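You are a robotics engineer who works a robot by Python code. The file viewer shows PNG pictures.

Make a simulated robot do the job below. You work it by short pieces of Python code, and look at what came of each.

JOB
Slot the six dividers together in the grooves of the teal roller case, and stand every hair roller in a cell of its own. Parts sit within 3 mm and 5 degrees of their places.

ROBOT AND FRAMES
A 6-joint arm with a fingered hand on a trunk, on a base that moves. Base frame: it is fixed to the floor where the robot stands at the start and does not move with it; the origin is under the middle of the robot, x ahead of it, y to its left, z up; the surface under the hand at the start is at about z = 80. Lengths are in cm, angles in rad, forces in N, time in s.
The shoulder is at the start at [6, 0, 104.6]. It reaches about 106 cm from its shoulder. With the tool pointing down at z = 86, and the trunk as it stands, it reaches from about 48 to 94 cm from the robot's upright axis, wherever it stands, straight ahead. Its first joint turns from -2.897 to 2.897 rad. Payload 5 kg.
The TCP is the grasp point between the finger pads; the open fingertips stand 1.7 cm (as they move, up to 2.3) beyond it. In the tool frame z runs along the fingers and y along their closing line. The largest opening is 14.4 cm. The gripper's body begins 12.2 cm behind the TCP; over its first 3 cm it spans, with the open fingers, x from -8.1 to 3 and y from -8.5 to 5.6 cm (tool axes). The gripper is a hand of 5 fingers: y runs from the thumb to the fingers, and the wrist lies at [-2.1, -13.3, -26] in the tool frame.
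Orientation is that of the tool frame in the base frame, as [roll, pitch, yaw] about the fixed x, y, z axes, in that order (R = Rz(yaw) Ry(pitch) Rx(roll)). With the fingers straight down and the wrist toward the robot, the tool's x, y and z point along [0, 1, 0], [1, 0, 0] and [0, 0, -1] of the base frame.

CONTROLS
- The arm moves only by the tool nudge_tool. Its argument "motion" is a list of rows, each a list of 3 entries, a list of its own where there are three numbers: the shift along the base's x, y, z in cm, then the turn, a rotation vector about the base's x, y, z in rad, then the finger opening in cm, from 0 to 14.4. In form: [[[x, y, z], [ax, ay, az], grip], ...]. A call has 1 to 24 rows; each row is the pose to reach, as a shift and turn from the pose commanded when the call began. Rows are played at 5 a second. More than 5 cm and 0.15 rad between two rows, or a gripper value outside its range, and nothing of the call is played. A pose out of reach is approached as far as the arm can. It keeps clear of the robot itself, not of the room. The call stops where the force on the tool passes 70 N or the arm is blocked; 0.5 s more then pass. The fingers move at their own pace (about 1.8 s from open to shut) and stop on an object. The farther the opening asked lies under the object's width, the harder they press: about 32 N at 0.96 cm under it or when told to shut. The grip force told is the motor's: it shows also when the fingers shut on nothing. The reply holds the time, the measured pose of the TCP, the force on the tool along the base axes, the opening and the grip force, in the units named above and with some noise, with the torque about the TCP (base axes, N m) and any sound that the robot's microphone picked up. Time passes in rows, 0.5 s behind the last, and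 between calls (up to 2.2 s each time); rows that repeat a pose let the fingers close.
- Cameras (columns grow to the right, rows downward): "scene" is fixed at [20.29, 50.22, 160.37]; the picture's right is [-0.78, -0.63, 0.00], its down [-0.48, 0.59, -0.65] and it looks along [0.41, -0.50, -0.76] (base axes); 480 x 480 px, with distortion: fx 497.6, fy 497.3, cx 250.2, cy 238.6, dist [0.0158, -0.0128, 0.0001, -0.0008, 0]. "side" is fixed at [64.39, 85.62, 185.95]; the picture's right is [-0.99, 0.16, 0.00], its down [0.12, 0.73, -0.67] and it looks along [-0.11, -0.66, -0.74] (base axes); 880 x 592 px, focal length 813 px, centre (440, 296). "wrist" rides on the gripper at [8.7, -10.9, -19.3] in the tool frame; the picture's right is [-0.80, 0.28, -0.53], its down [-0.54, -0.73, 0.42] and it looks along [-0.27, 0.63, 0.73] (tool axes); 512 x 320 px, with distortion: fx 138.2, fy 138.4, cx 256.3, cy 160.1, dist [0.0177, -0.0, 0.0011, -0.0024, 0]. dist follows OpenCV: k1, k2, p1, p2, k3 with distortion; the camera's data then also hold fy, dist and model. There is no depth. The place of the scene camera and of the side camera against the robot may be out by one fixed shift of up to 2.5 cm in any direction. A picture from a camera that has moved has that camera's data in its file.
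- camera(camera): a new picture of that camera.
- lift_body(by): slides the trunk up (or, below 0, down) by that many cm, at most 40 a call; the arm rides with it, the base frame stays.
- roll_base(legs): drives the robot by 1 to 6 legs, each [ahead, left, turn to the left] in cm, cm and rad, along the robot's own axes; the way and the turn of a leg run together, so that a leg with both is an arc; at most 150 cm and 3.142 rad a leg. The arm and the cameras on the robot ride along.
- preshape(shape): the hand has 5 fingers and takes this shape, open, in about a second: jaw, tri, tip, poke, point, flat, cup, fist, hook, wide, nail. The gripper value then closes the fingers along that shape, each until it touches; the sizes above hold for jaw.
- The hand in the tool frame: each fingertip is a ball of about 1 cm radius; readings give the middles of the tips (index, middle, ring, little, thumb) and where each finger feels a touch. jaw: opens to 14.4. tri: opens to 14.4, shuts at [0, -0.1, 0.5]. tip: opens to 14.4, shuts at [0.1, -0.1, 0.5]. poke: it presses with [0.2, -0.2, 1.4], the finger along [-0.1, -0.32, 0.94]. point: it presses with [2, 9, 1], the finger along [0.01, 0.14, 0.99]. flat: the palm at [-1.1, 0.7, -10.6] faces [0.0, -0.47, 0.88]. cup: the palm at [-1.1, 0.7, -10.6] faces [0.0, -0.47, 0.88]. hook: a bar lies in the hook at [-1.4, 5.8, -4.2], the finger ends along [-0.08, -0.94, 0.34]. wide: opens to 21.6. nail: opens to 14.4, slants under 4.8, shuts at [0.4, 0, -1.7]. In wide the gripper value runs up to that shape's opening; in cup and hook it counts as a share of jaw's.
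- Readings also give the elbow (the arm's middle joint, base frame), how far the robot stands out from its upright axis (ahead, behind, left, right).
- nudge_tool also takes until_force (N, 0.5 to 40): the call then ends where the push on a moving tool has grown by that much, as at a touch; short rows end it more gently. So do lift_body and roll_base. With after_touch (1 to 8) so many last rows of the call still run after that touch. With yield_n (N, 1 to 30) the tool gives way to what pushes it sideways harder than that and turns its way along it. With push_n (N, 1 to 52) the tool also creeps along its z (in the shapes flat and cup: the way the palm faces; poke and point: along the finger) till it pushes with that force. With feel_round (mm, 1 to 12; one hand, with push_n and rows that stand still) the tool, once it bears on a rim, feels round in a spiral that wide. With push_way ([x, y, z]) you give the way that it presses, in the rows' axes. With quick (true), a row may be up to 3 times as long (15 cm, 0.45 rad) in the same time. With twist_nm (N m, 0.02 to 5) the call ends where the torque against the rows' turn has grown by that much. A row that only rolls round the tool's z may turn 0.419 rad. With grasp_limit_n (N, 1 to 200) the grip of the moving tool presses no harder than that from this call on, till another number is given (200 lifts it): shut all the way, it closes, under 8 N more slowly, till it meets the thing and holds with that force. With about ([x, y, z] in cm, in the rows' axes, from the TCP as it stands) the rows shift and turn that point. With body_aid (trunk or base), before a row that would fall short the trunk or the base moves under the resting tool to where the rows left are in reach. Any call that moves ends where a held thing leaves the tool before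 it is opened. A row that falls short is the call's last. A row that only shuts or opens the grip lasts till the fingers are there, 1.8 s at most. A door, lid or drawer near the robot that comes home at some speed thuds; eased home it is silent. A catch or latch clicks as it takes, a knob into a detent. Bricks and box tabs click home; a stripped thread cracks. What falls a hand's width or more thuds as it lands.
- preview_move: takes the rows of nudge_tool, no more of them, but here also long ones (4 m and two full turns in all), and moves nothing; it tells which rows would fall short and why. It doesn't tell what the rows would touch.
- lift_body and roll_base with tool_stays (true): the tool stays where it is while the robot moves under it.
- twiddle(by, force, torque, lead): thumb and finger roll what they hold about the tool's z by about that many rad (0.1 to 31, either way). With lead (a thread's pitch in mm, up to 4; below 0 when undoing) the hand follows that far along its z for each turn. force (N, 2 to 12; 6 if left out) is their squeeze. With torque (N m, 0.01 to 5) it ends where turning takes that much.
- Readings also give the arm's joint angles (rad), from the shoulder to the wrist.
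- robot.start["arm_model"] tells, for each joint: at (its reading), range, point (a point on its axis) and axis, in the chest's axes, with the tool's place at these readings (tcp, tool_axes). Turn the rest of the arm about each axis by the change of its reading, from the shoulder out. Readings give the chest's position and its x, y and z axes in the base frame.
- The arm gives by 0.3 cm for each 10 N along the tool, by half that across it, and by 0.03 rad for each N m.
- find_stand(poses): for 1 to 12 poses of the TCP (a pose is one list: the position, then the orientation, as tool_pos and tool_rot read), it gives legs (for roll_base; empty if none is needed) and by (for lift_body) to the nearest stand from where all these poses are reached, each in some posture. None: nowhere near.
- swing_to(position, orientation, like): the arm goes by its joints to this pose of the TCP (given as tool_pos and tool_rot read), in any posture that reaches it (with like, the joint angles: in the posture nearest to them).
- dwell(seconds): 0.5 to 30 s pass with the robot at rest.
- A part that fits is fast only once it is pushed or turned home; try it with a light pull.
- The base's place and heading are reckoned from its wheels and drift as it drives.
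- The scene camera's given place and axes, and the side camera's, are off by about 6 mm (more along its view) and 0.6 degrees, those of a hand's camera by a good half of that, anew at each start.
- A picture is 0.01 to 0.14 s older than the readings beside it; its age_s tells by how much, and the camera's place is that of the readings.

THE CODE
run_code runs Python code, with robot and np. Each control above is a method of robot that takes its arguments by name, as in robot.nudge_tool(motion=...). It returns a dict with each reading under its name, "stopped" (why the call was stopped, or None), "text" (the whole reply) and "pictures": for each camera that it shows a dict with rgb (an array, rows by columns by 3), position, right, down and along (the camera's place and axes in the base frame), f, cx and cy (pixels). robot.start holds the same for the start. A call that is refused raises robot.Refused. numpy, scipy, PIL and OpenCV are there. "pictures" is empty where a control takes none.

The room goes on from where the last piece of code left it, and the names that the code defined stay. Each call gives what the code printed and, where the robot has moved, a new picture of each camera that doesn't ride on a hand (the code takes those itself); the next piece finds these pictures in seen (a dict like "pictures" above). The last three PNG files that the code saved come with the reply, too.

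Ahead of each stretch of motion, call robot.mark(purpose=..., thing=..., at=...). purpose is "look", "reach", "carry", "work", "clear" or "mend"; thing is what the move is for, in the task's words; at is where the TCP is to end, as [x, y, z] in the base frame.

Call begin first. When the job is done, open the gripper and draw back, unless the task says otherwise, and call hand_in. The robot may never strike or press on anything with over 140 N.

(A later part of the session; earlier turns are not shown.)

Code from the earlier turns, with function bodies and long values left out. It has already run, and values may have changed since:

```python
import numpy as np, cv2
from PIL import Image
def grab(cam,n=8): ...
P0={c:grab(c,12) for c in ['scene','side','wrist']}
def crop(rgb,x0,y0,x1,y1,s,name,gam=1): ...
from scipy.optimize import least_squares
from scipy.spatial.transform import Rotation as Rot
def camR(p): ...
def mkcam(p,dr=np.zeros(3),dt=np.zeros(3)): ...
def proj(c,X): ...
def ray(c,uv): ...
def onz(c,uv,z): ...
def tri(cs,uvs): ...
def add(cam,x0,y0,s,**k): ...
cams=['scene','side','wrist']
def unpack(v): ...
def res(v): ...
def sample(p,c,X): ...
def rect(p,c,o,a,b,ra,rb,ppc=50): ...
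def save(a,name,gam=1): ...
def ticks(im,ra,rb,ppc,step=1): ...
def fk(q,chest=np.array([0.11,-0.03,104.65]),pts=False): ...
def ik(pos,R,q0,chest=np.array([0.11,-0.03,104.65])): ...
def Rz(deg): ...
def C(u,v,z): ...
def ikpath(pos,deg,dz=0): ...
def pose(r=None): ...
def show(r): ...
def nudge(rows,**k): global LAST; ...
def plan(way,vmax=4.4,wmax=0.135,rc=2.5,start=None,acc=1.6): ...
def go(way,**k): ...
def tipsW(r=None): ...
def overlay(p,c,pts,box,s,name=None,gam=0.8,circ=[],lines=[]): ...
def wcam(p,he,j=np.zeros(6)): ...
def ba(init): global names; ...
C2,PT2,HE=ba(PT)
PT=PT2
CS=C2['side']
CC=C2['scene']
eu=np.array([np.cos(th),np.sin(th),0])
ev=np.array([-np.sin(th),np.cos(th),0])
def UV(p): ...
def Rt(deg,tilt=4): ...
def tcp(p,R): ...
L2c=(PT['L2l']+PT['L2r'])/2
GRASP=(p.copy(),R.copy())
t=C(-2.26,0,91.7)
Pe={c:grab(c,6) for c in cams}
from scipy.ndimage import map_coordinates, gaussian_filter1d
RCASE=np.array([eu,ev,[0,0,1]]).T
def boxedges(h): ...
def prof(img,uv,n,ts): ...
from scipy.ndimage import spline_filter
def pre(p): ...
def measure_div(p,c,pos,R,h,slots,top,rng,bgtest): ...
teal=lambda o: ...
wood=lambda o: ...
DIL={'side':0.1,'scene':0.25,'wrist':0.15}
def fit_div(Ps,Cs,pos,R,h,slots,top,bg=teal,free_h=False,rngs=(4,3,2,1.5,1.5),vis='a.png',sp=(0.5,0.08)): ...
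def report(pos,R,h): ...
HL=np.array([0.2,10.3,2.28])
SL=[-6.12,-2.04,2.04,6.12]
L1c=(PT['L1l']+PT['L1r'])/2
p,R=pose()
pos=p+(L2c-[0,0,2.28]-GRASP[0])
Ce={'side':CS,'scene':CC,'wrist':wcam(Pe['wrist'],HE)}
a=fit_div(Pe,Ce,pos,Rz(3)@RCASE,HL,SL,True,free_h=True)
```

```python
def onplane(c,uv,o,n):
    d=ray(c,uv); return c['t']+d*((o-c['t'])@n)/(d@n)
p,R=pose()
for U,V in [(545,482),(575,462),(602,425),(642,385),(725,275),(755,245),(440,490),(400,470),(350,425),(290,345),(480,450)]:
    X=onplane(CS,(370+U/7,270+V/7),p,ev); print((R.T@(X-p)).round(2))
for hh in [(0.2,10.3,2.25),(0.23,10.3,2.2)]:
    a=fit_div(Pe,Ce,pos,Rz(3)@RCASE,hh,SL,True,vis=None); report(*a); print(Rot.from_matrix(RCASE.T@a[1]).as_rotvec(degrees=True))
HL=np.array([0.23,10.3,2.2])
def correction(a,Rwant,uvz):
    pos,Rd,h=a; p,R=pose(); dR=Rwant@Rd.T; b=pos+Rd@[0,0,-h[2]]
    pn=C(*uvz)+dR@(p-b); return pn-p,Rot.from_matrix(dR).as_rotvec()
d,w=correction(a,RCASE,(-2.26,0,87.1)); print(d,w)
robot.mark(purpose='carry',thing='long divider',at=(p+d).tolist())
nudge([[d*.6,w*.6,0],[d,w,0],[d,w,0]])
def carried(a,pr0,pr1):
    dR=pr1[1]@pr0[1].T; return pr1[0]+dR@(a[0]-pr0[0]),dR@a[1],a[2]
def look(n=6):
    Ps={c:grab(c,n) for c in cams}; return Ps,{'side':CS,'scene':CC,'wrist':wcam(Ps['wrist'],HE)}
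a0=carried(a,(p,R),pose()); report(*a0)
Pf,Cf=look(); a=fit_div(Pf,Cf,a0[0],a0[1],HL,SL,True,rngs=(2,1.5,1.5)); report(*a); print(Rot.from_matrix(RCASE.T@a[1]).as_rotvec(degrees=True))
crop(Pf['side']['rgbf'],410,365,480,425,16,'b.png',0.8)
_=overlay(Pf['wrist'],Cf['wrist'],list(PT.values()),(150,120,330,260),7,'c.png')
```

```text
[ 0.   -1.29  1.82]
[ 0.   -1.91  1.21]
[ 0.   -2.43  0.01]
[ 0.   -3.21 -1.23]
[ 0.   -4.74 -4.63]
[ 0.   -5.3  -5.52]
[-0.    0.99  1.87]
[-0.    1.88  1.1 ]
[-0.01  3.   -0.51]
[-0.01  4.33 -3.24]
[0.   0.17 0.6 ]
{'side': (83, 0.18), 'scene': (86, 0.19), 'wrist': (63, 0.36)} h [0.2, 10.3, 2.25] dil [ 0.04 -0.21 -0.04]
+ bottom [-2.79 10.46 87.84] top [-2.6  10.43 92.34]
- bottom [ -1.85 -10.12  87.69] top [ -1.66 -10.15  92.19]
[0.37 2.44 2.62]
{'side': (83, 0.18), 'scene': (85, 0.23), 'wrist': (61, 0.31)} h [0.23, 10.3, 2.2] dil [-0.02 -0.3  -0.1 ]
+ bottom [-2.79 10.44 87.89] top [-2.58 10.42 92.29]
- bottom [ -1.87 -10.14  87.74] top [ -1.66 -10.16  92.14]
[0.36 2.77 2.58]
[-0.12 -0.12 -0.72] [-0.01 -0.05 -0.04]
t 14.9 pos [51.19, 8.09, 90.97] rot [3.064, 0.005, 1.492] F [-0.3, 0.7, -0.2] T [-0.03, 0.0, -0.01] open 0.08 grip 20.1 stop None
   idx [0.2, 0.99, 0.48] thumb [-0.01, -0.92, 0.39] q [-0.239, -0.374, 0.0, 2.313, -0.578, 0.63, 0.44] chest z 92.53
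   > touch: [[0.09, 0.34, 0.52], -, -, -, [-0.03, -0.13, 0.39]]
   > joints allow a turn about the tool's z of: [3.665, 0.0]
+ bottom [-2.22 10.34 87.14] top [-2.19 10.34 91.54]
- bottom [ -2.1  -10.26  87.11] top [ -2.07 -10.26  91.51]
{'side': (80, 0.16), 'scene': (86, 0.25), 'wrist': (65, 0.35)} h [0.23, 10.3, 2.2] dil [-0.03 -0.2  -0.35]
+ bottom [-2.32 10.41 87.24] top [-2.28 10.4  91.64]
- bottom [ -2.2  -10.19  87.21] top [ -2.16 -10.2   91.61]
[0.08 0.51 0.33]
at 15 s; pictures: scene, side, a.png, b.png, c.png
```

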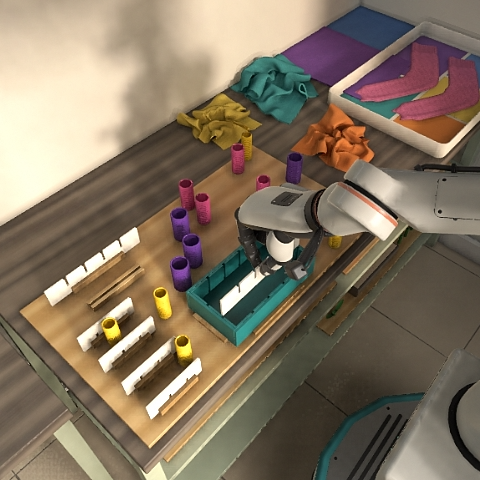

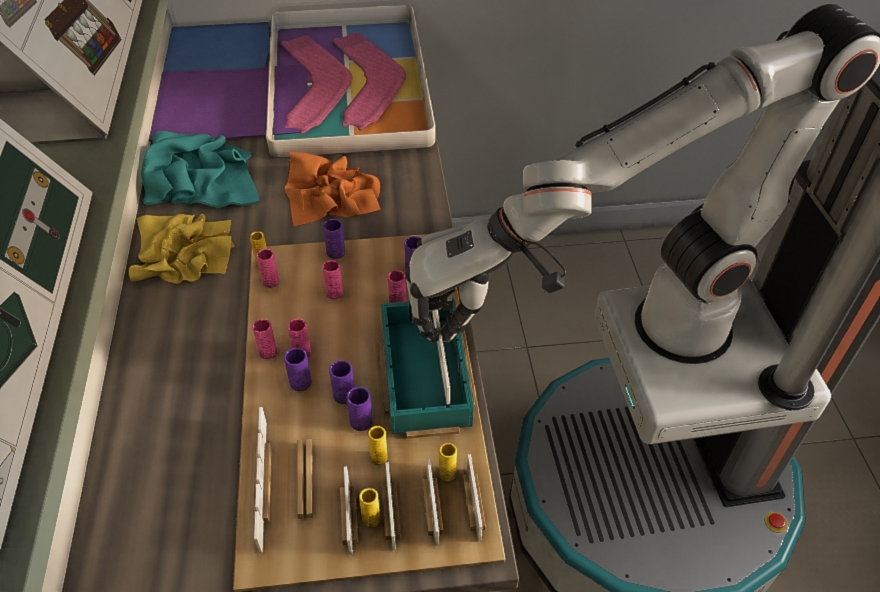

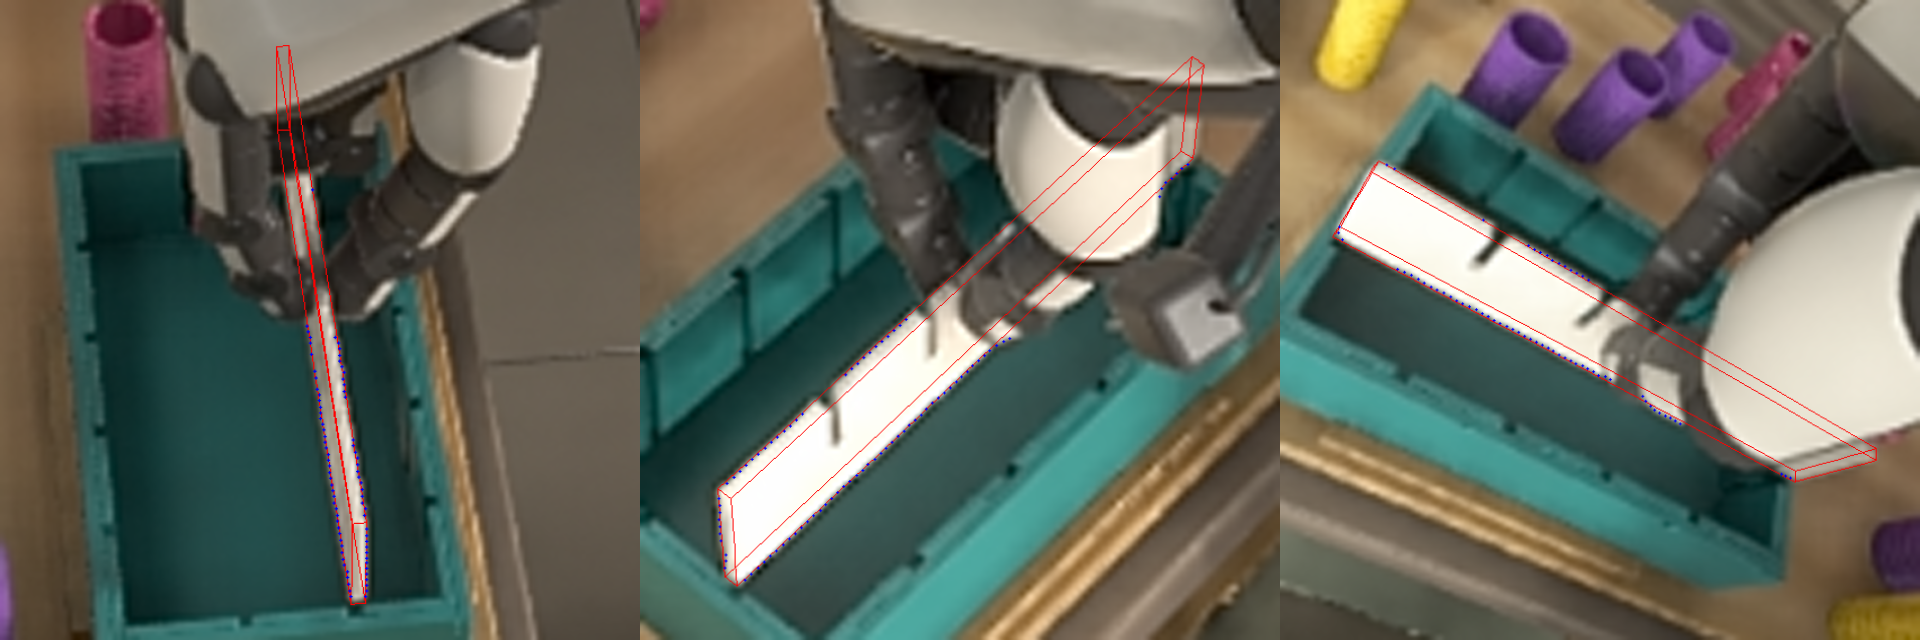

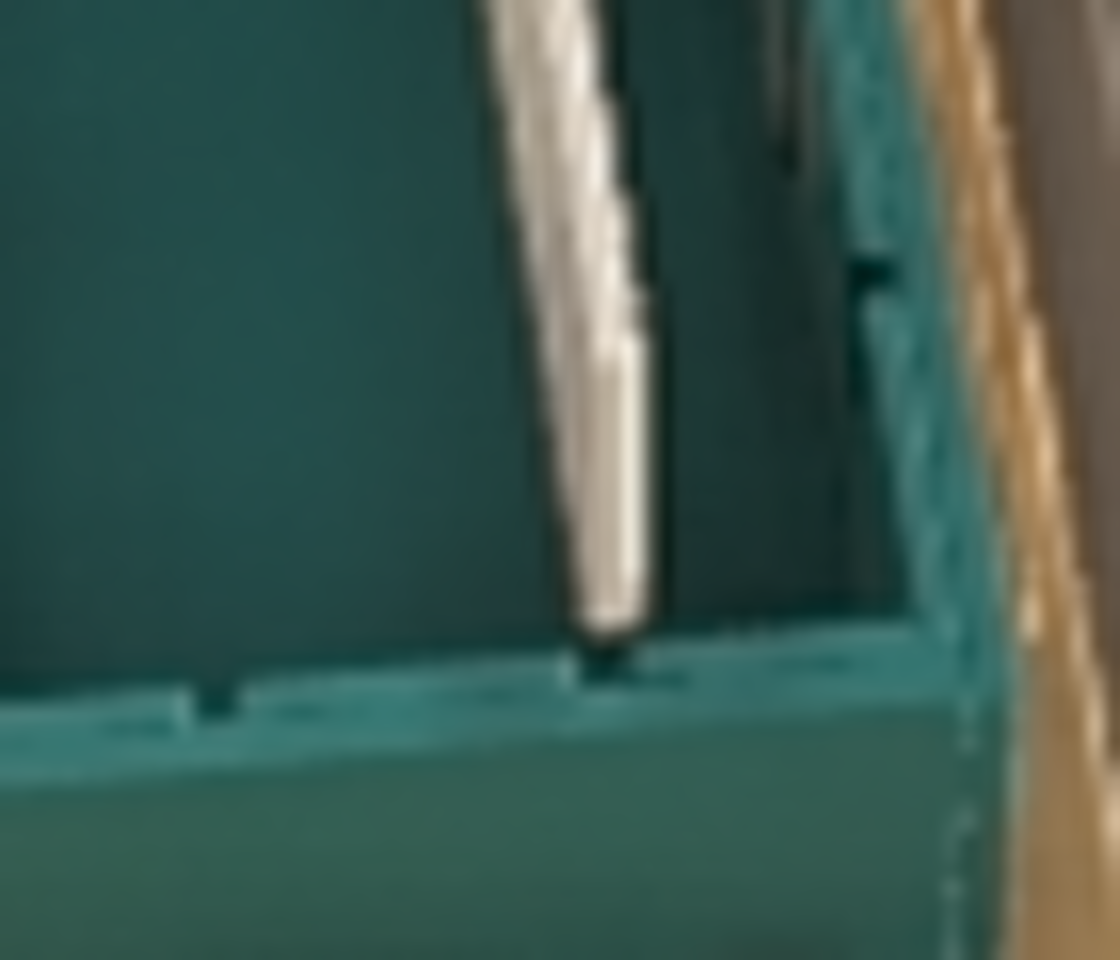

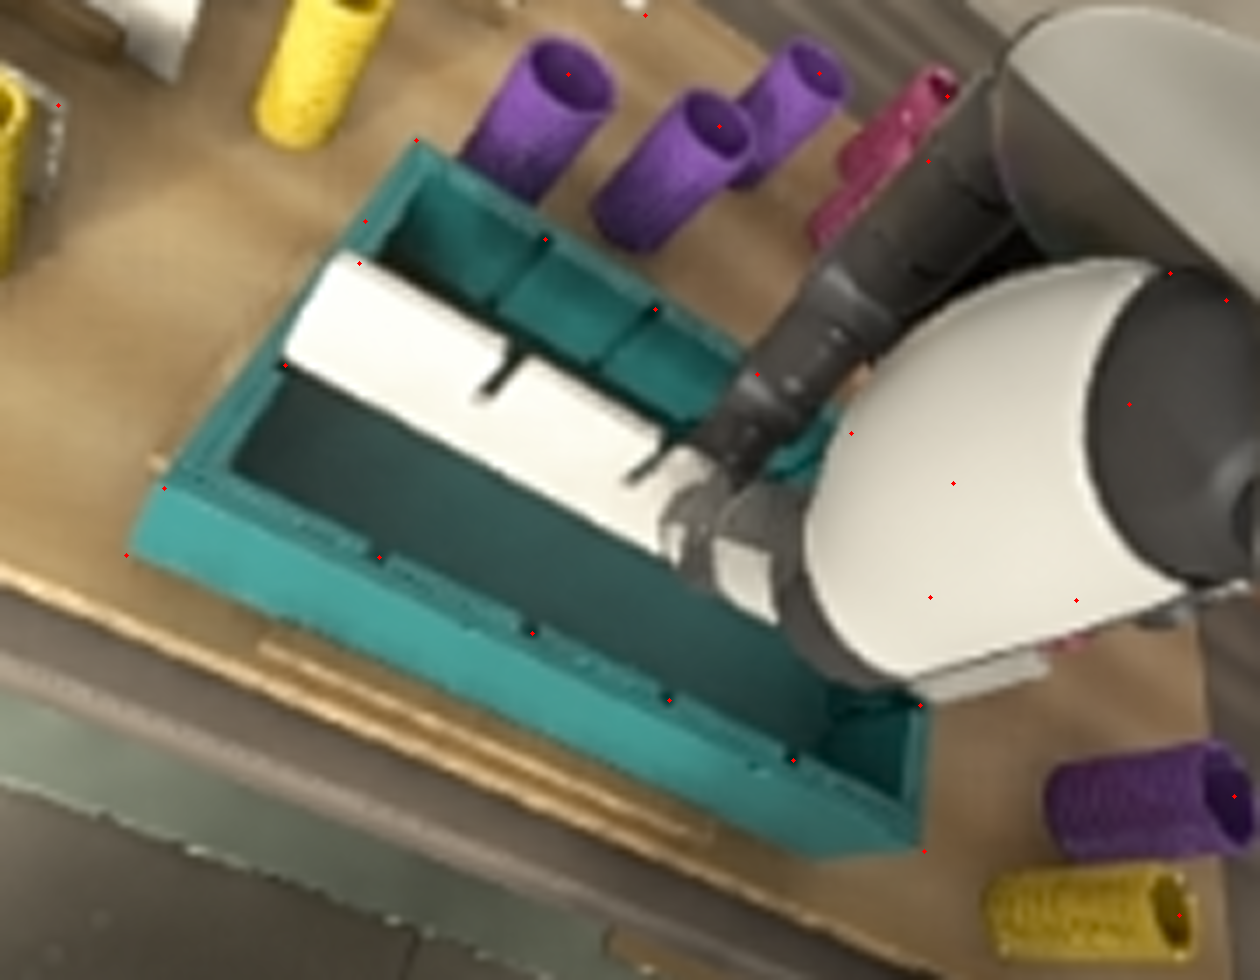

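```python
Pf,Cf=look(); a=fit_div(Pf,Cf,a[0],a[1],HL,SL,True,rngs=(1.5,1.5),vis=None); report(*a); print(Pf['wrist']['position'],Pf['wrist']['age_s'])
p,R=pose()
d,w=correction(a,RCASE,(-2.26,0,87.1)); print(d,w)
rows=[[d,w,0]]+[[d+[0,0,-z],w,0] for z in np.arange(0.2,1.21,0.2)]
robot.mark(purpose='carry',thing='long divider',at=(p+[0,0,-5.3]).tolist())
nudge(rows,until_force=3)
a0=carried(a,(p,R),pose()); report(*a0)
Pf,Cf=look(); a=fit_div(Pf,Cf,a0[0],a0[1],HL,SL,True,rngs=(3,2,1.5,1.5)); report(*a); print(Rot.from_matrix(RCASE.T@a[1]).as_rotvec(degrees=True))
crop(Pf['side']['rgbf'],410,365,480,425,16,'b.png',0.8)
_=overlay(Pf['wrist'],Cf['wrist'],[],(150,120,330,260),7,'c.png')
```

```text
{'side': (82, 0.15), 'scene': (86, 0.25), 'wrist': (67, 0.34)} h [0.23, 10.3, 2.2] dil [-0.03 -0.2  -0.32]
+ bottom [-2.32 10.41 87.25] top [-2.28 10.41 91.65]
- bottom [ -2.2  -10.18  87.22] top [ -2.16 -10.19  91.62]
[ 39.43  17.83 109.45] 0.12
[-0.04 -0.11 -0.13] [-0.   -0.01 -0.01]
t 16.8 pos [51.03, 7.88, 90.23] rot [3.052, 0.004, 1.483] F [-0.3, -1.7, 0.5] T [0.0, 0.0, 0.01] open 0.08 grip 20.4 stop stopped in row 7: the force on the tool changed by as much as was asked; the commanded pose now lies on the row's line, as far along as the tool got
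   idx [0.2, 0.99, 0.48] thumb [-0.01, -0.92, 0.39] q [-0.241, -0.375, 0.0, 2.337, -0.614, 0.599, 0.499] chest z 92.53
   > touch: [[0.2, 0.32, 0.47], -, -, -, [0.0, -0.12, 0.35]]
   > joints allow a turn about the tool's z of: [3.665, 0.0]
   > stopped in row 7: the force on the tool changed by as much as was asked; the commanded pose now lies on the row's line, as far along as the tool got
+ bottom [-2.34 10.2  86.51] top [-2.35 10.19 90.91]
- bottom [ -2.4  -10.4   86.47] top [ -2.41 -10.41  90.87]
{'side': (67, 0.2), 'scene': (75, 0.28), 'wrist': (68, 0.53)} h [0.23, 10.3, 2.2] dil [-0.12 -0.24 -0.48]
+ bottom [-2.2  10.14 86.14] top [-2.26 10.24 90.54]
- bottom [ -2.2  -10.45  86.61] top [ -2.26 -10.35  91.01]
[-1.3  -0.75  0.02]
at 17 s; pictures: scene, side, a.png, b.png, c.png
```

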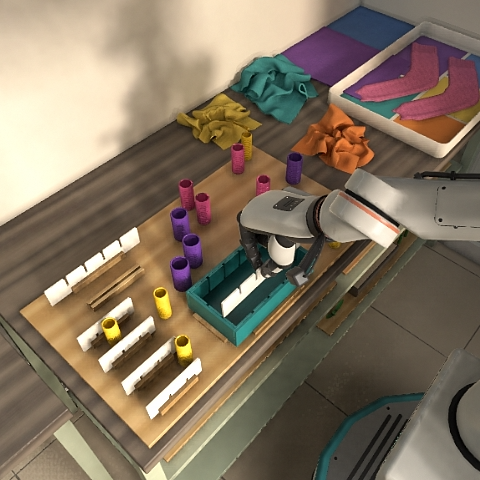

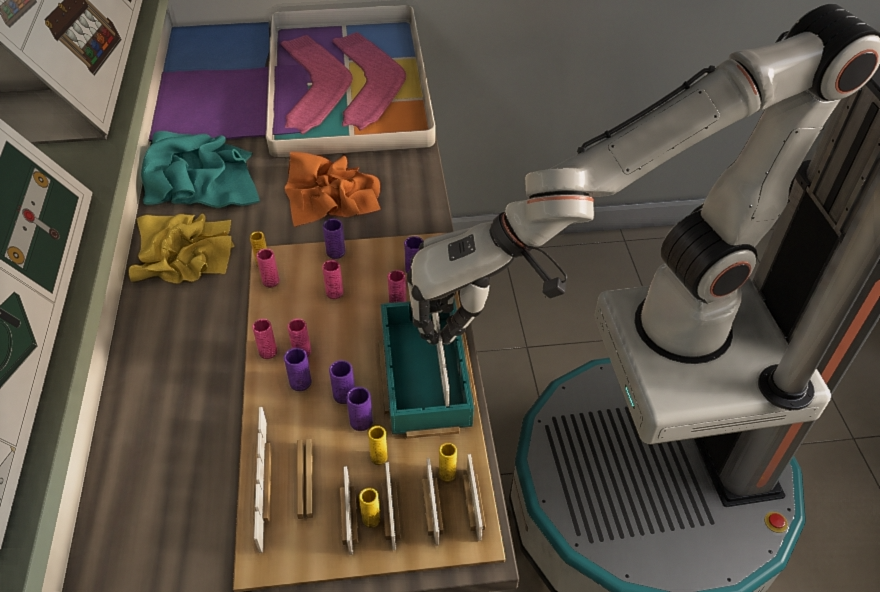

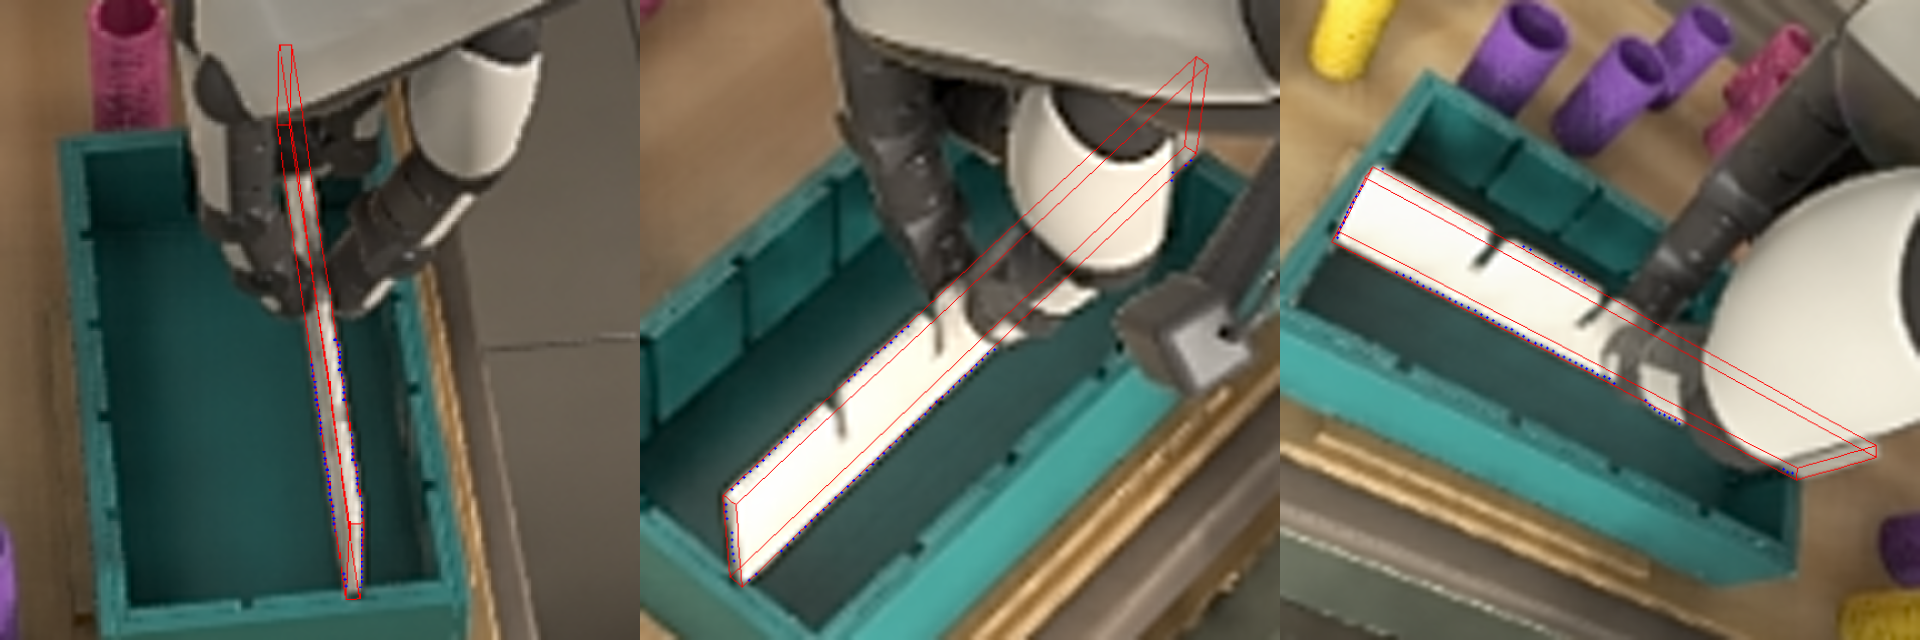

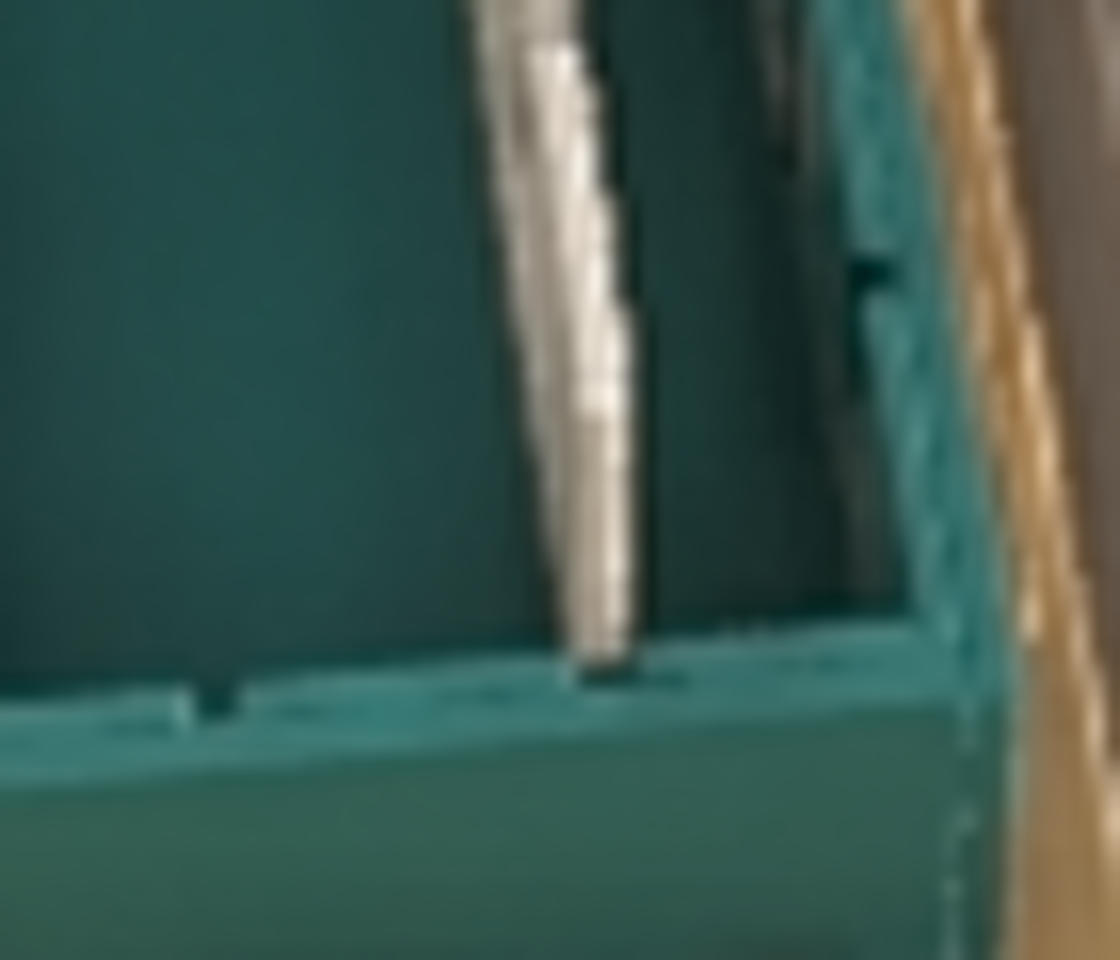

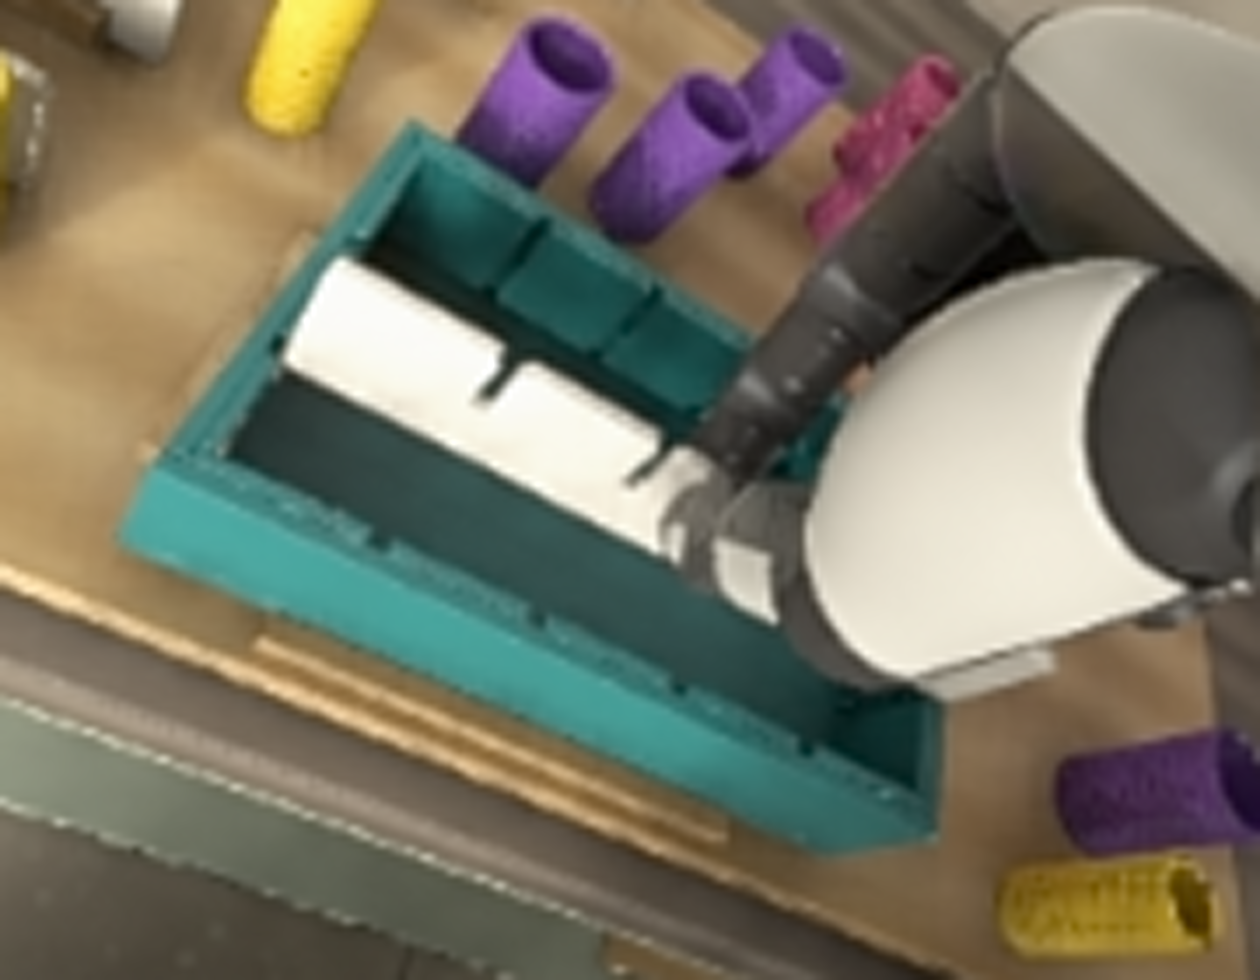

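```python
p,R=pose()
d=0.2*ev+0.05*eu
rows=[[d+[0,0,0.05],[0,0,0],0]]*2+[[d+[0,0,-z],[0,0,0],0] for z in np.arange(0.2,1.41,0.2)]
nudge(rows,until_force=4)
a0=carried(a,(p,R),pose()); report(*a0)
Pf,Cf=look(); a=fit_div(Pf,Cf,a0[0],a0[1],HL,SL,True,rngs=(3,2,1.5,1.5)); report(*a); print(Rot.from_matrix(RCASE.T@a[1]).as_rotvec(degrees=True))
crop(Pf['side']['rgbf'],410,365,480,425,16,'b.png',0.8)
_=overlay(Pf['wrist'],Cf['wrist'],list(PT.values()),(150,120,330,260),7,'c.png')
```

```text
t 19.3 pos [51.07, 8.18, 89.02] rot [3.051, 0.008, 1.481] F [-0.3, 3.6, 0.9] T [-0.07, -0.02, -0.02] open 0.08 grip 19.6 stop stopped in row 9: the force on the tool changed by as much as was asked; the commanded pose now lies on the row's line, as far along as the tool got
   idx [0.2, 0.99, 0.48] thumb [-0.01, -0.92, 0.39] q [-0.251, -0.358, 0.0, 2.354, -0.646, 0.569, 0.555] chest z 92.53
   > touch: [[0.16, 0.23, 0.47], -, -, -, [0.07, -0.11, 0.5]]
   > joints allow a turn about the tool's z of: [3.491, 0.0]
   > stopped in row 9: the force on the tool changed by as much as was asked; the commanded pose now lies on the row's line, as far along as the tool got
+ bottom [-2.15 10.43 84.89] top [-2.21 10.55 89.29]
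- bottom [ -2.19 -10.16  85.44] top [ -2.25 -10.05  89.84]
{'side': (45, 0.19), 'scene': (69, 0.37), 'wrist': (61, 0.37)} h [0.23, 10.3, 2.2] dil [-0.26 -0.14 -0.11]
+ bottom [-2.18 10.13 84.36] top [-2.25 10.56 88.74]
- bottom [ -2.16 -10.37  86.37] top [-2.24 -9.94 90.75]
[-5.59 -0.98  0.09]
at 19 s; pictures: scene, side, a.png, b.png, c.png
```

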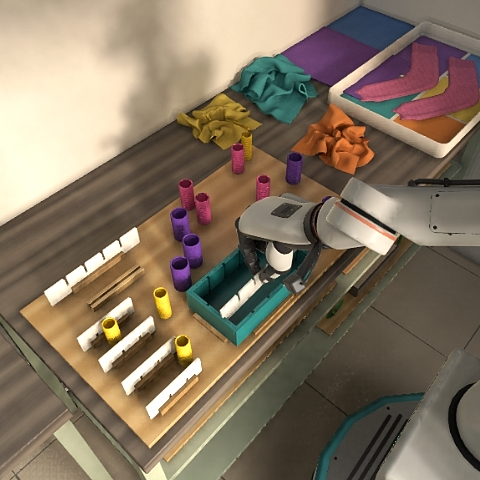

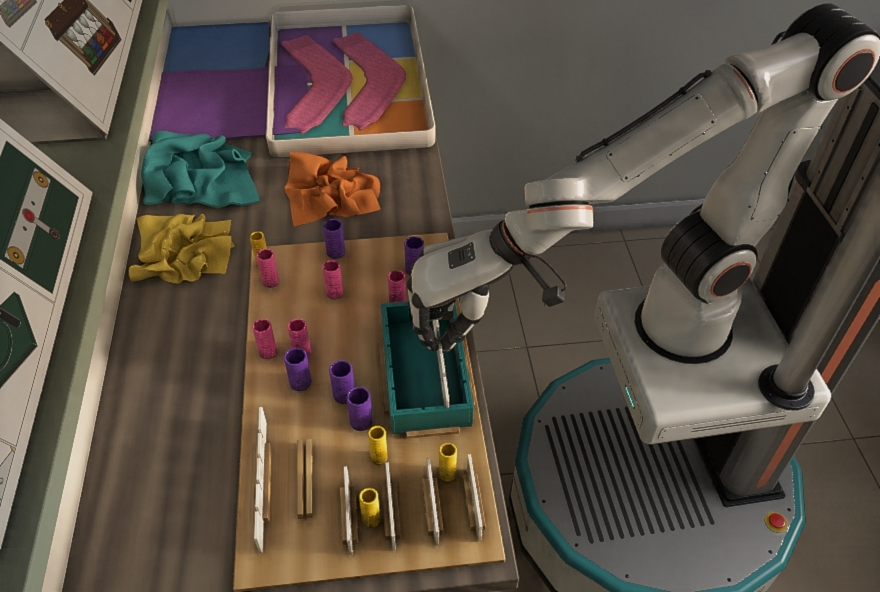

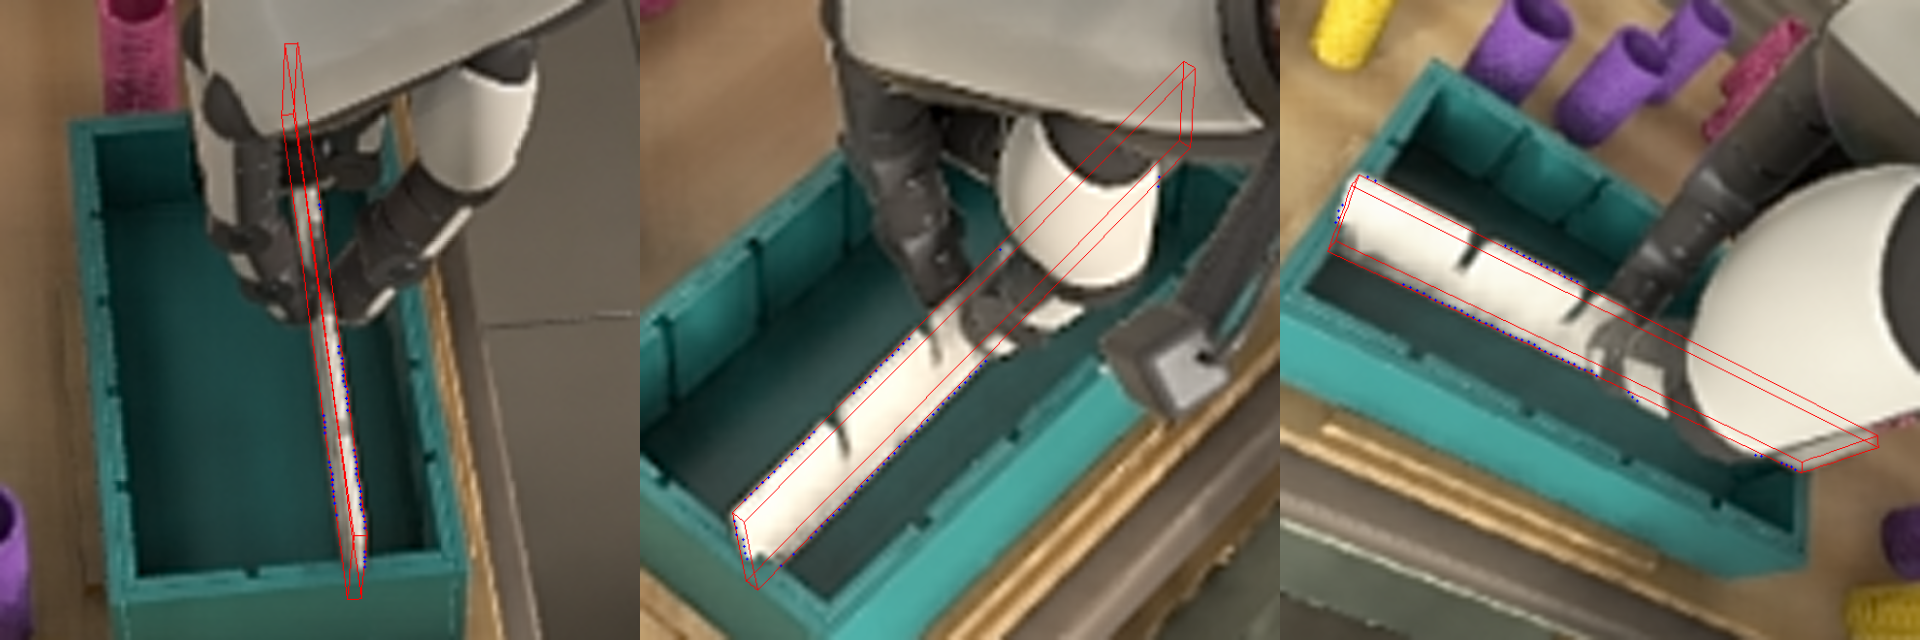

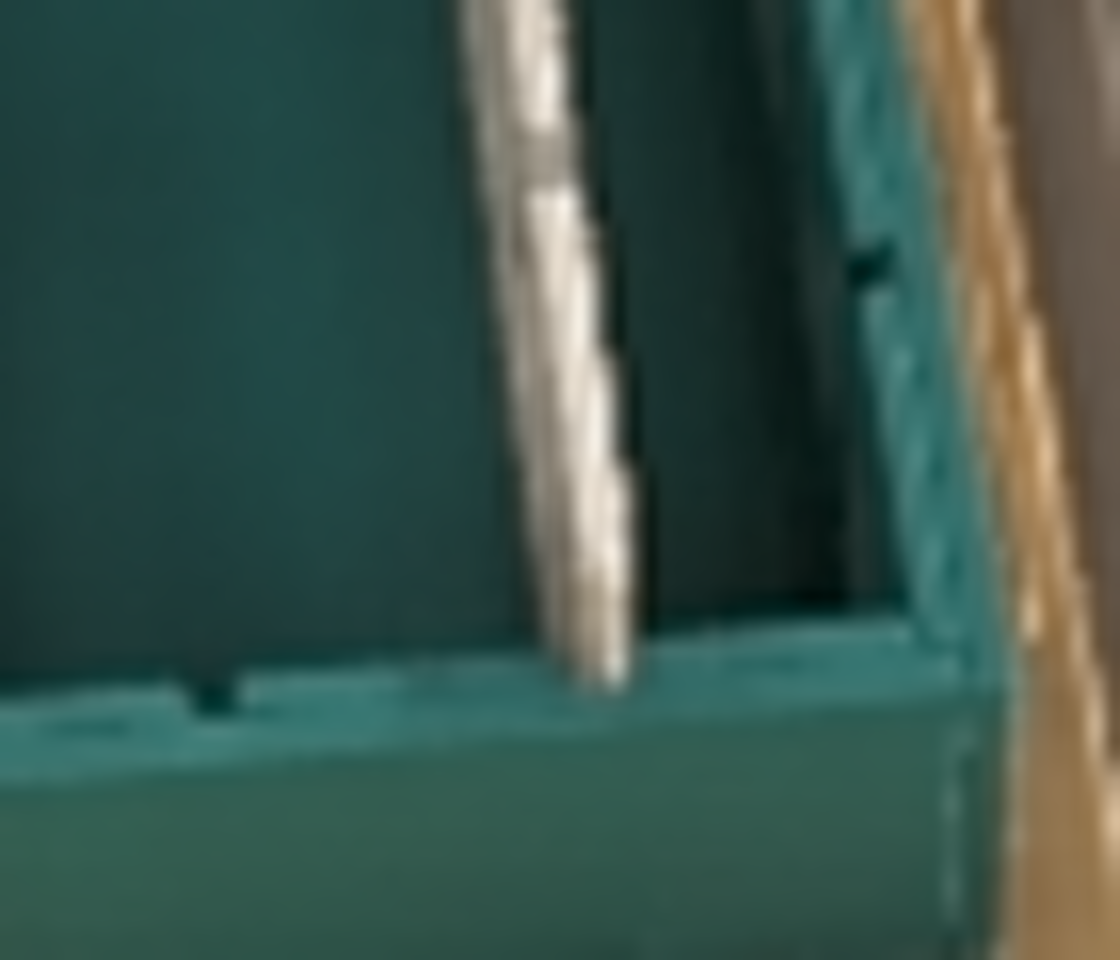

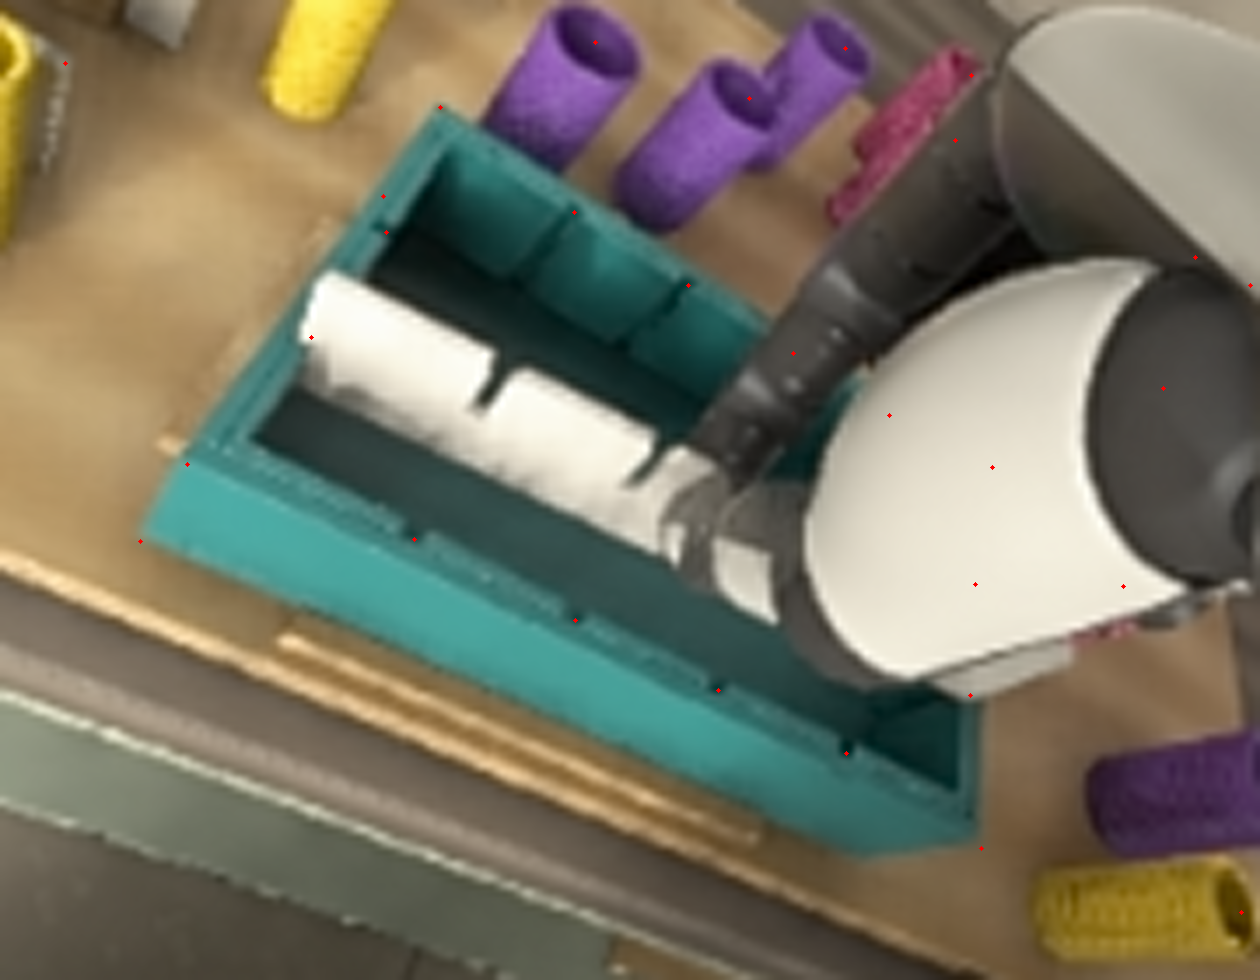

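```python
crop(Pf['wrist']['rgbf'],265,200,315,245,20,'a.png',0.7)
crop(Pf['scene']['rgbf'],275,220,320,265,20,'b.png',0.7)
A=cv2.resize(np.hstack([P0['side']['rgbf'][292:330,410:465],Pf['side']['rgbf'][292:330,410:465]]),None,fx=13,fy=13,interpolation=cv2.INTER_CUBIC); save(A,'c.png',0.6)
def shift(p0,p1,box):
    x0,y0,x1,y1=box; f=lambda p:(p['rgbf'][y0:y1,x0:x1,1]/(p['rgbf'][y0:y1,x0:x1].sum(-1)+20)).astype(np.float32)
    return cv2.findTransformECC(f(p0),f(p1),np.eye(2,3,dtype=np.float32),cv2.MOTION_TRANSLATION,(3,100,1e-6),None,1)[1][:,2]
print(shift(P0['side'],Pf['side'],(385,400,430,440)),shift(P0['side'],Pf['side'],(455,400,480,432)),shift(P0['side'],Pf['side'],(375,298,400,320)),shift(P0['scene'],Pf['scene'],(222,320,255,350)))
```

```text
[-0.53  0.32] [-0.02  0.38] [-0.28 -0.78] [ 0.13 -0.16]
at 19 s; pictures: a.png, b.png, c.png
```

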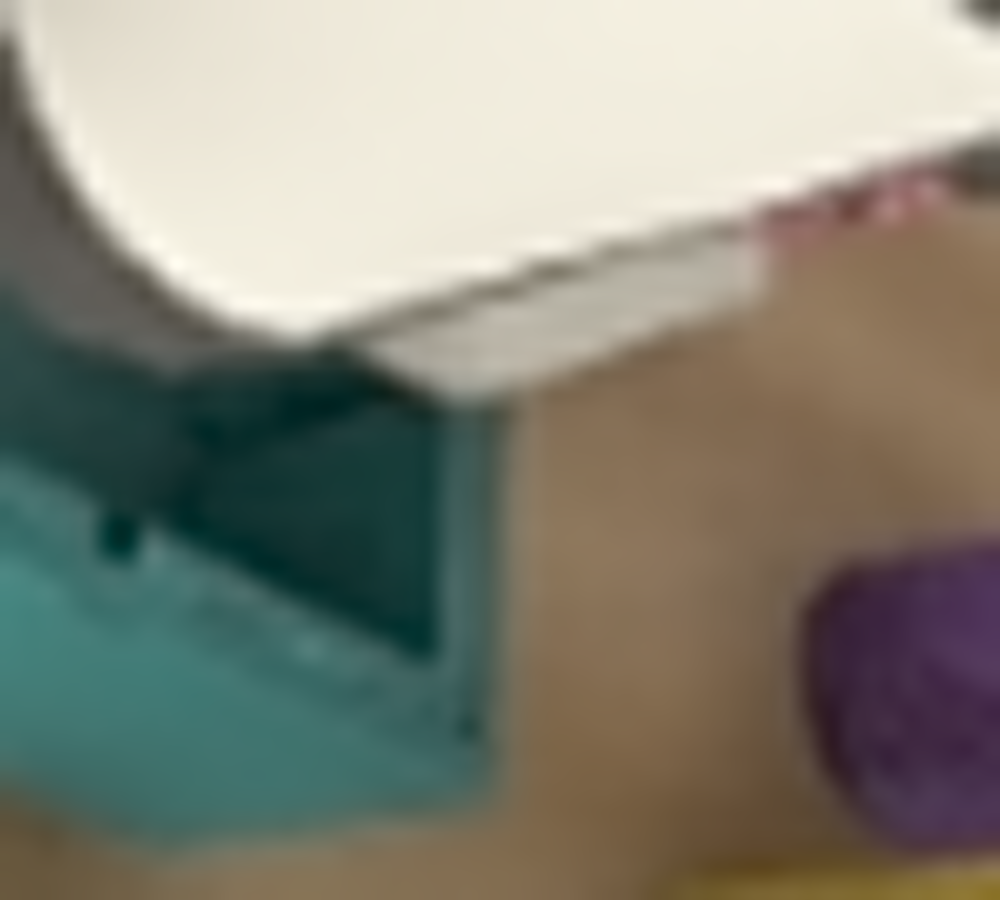

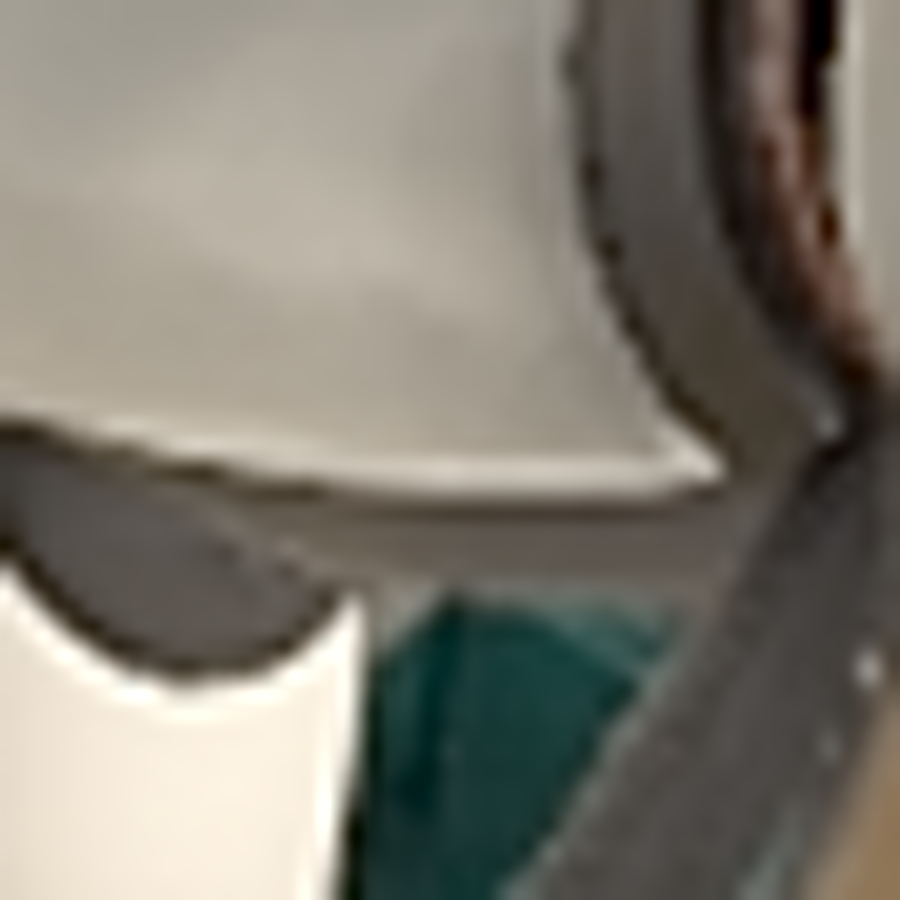

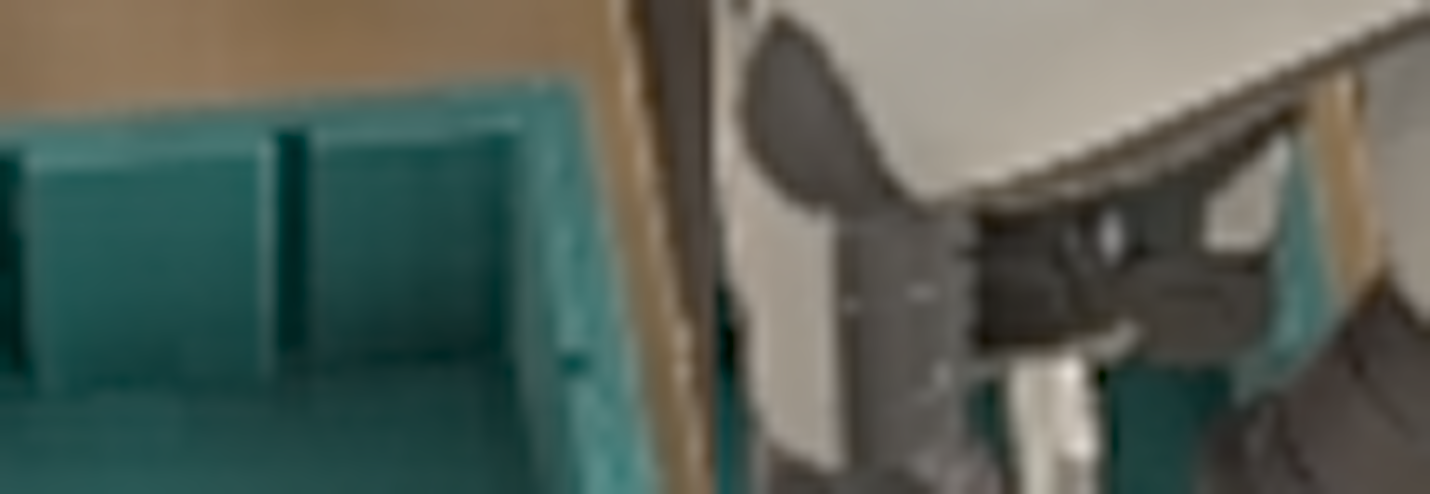

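```python
p,R=pose(); b=a[0]+a[1]@[0,0,-HL[2]]; print(UV(b))
rows=[]
for th_,dv,dz in [(0.9,0.09,0.18),(1.8,0.12,0.33),(2.8,0.13,0.33),(3.8,0.15,0.33),(4.7,0.16,0.3),(5.6,0.17,0.25),(5.6,0.17,0.1),(5.6,0.17,-0.1)]:
    w=np.radians(th_)*eu; dR=Rot.from_rotvec(w).as_matrix()
    rows.append([b+dv*ev+[0,0,dz]+dR@(p-b)-p,w,0])
print(rows[-1])
robot.mark(purpose='mend',thing='long divider',at=(p+rows[-1][0]).tolist())
nudge(rows,grasp_limit_n=30)
a0=carried(a,(p,R),pose()); report(*a0)
Pf,Cf=look(); a=fit_div(Pf,Cf,a0[0],a0[1],HL,SL,True,rngs=(3,2,1.5,1.5)); report(*a); print(Rot.from_matrix(RCASE.T@a[1]).as_rotvec(degrees=True))
_=overlay(Pf['wrist'],Cf['wrist'],list(PT.values()),(150,120,330,260),7,'c.png')
```

```text
[-2.17 -0.12 85.37]
[array([-0.01, -0.19, -0.08]), array([ 0.1, -0. ,  0. ]), 0]
t 21.3 pos [50.99, 7.79, 88.75] rot [3.063, -0.09, 1.475] F [-0.6, -1.6, -0.9] T [-0.04, 0.0, -0.03] open 0.08 grip 29.8 stop None
   idx [0.28, 0.94, 0.54] thumb [-0.01, -0.92, 0.39] q [-0.166, -0.37, 0.0, 2.375, -0.384, 0.494, 0.367] chest z 92.53
   > touch: [[0.2, 0.35, 0.47], -, -, -, [0.09, -0.06, 0.4]]
   > joints allow a turn about the tool's z of: [0.0, 0.0]
+ bottom [-2.21 10.14 85.09] top [-2.26 10.14 89.49]
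- bottom [ -2.31 -10.46  85.07] top [ -2.35 -10.46  89.47]
{'side': (63, 0.3), 'scene': (78, 0.37), 'wrist': (65, 0.46)} h [0.23, 10.3, 2.2] dil [ 0.   -0.16 -0.33]
+ bottom [-2.28 10.39 85.68] top [-2.27 10.13 90.08]
- bottom [ -2.23 -10.17  84.45] top [ -2.22 -10.44  88.84]
[3.43 0.14 0.14]
at 21 s; pictures: scene, side, a.png, c.png
```

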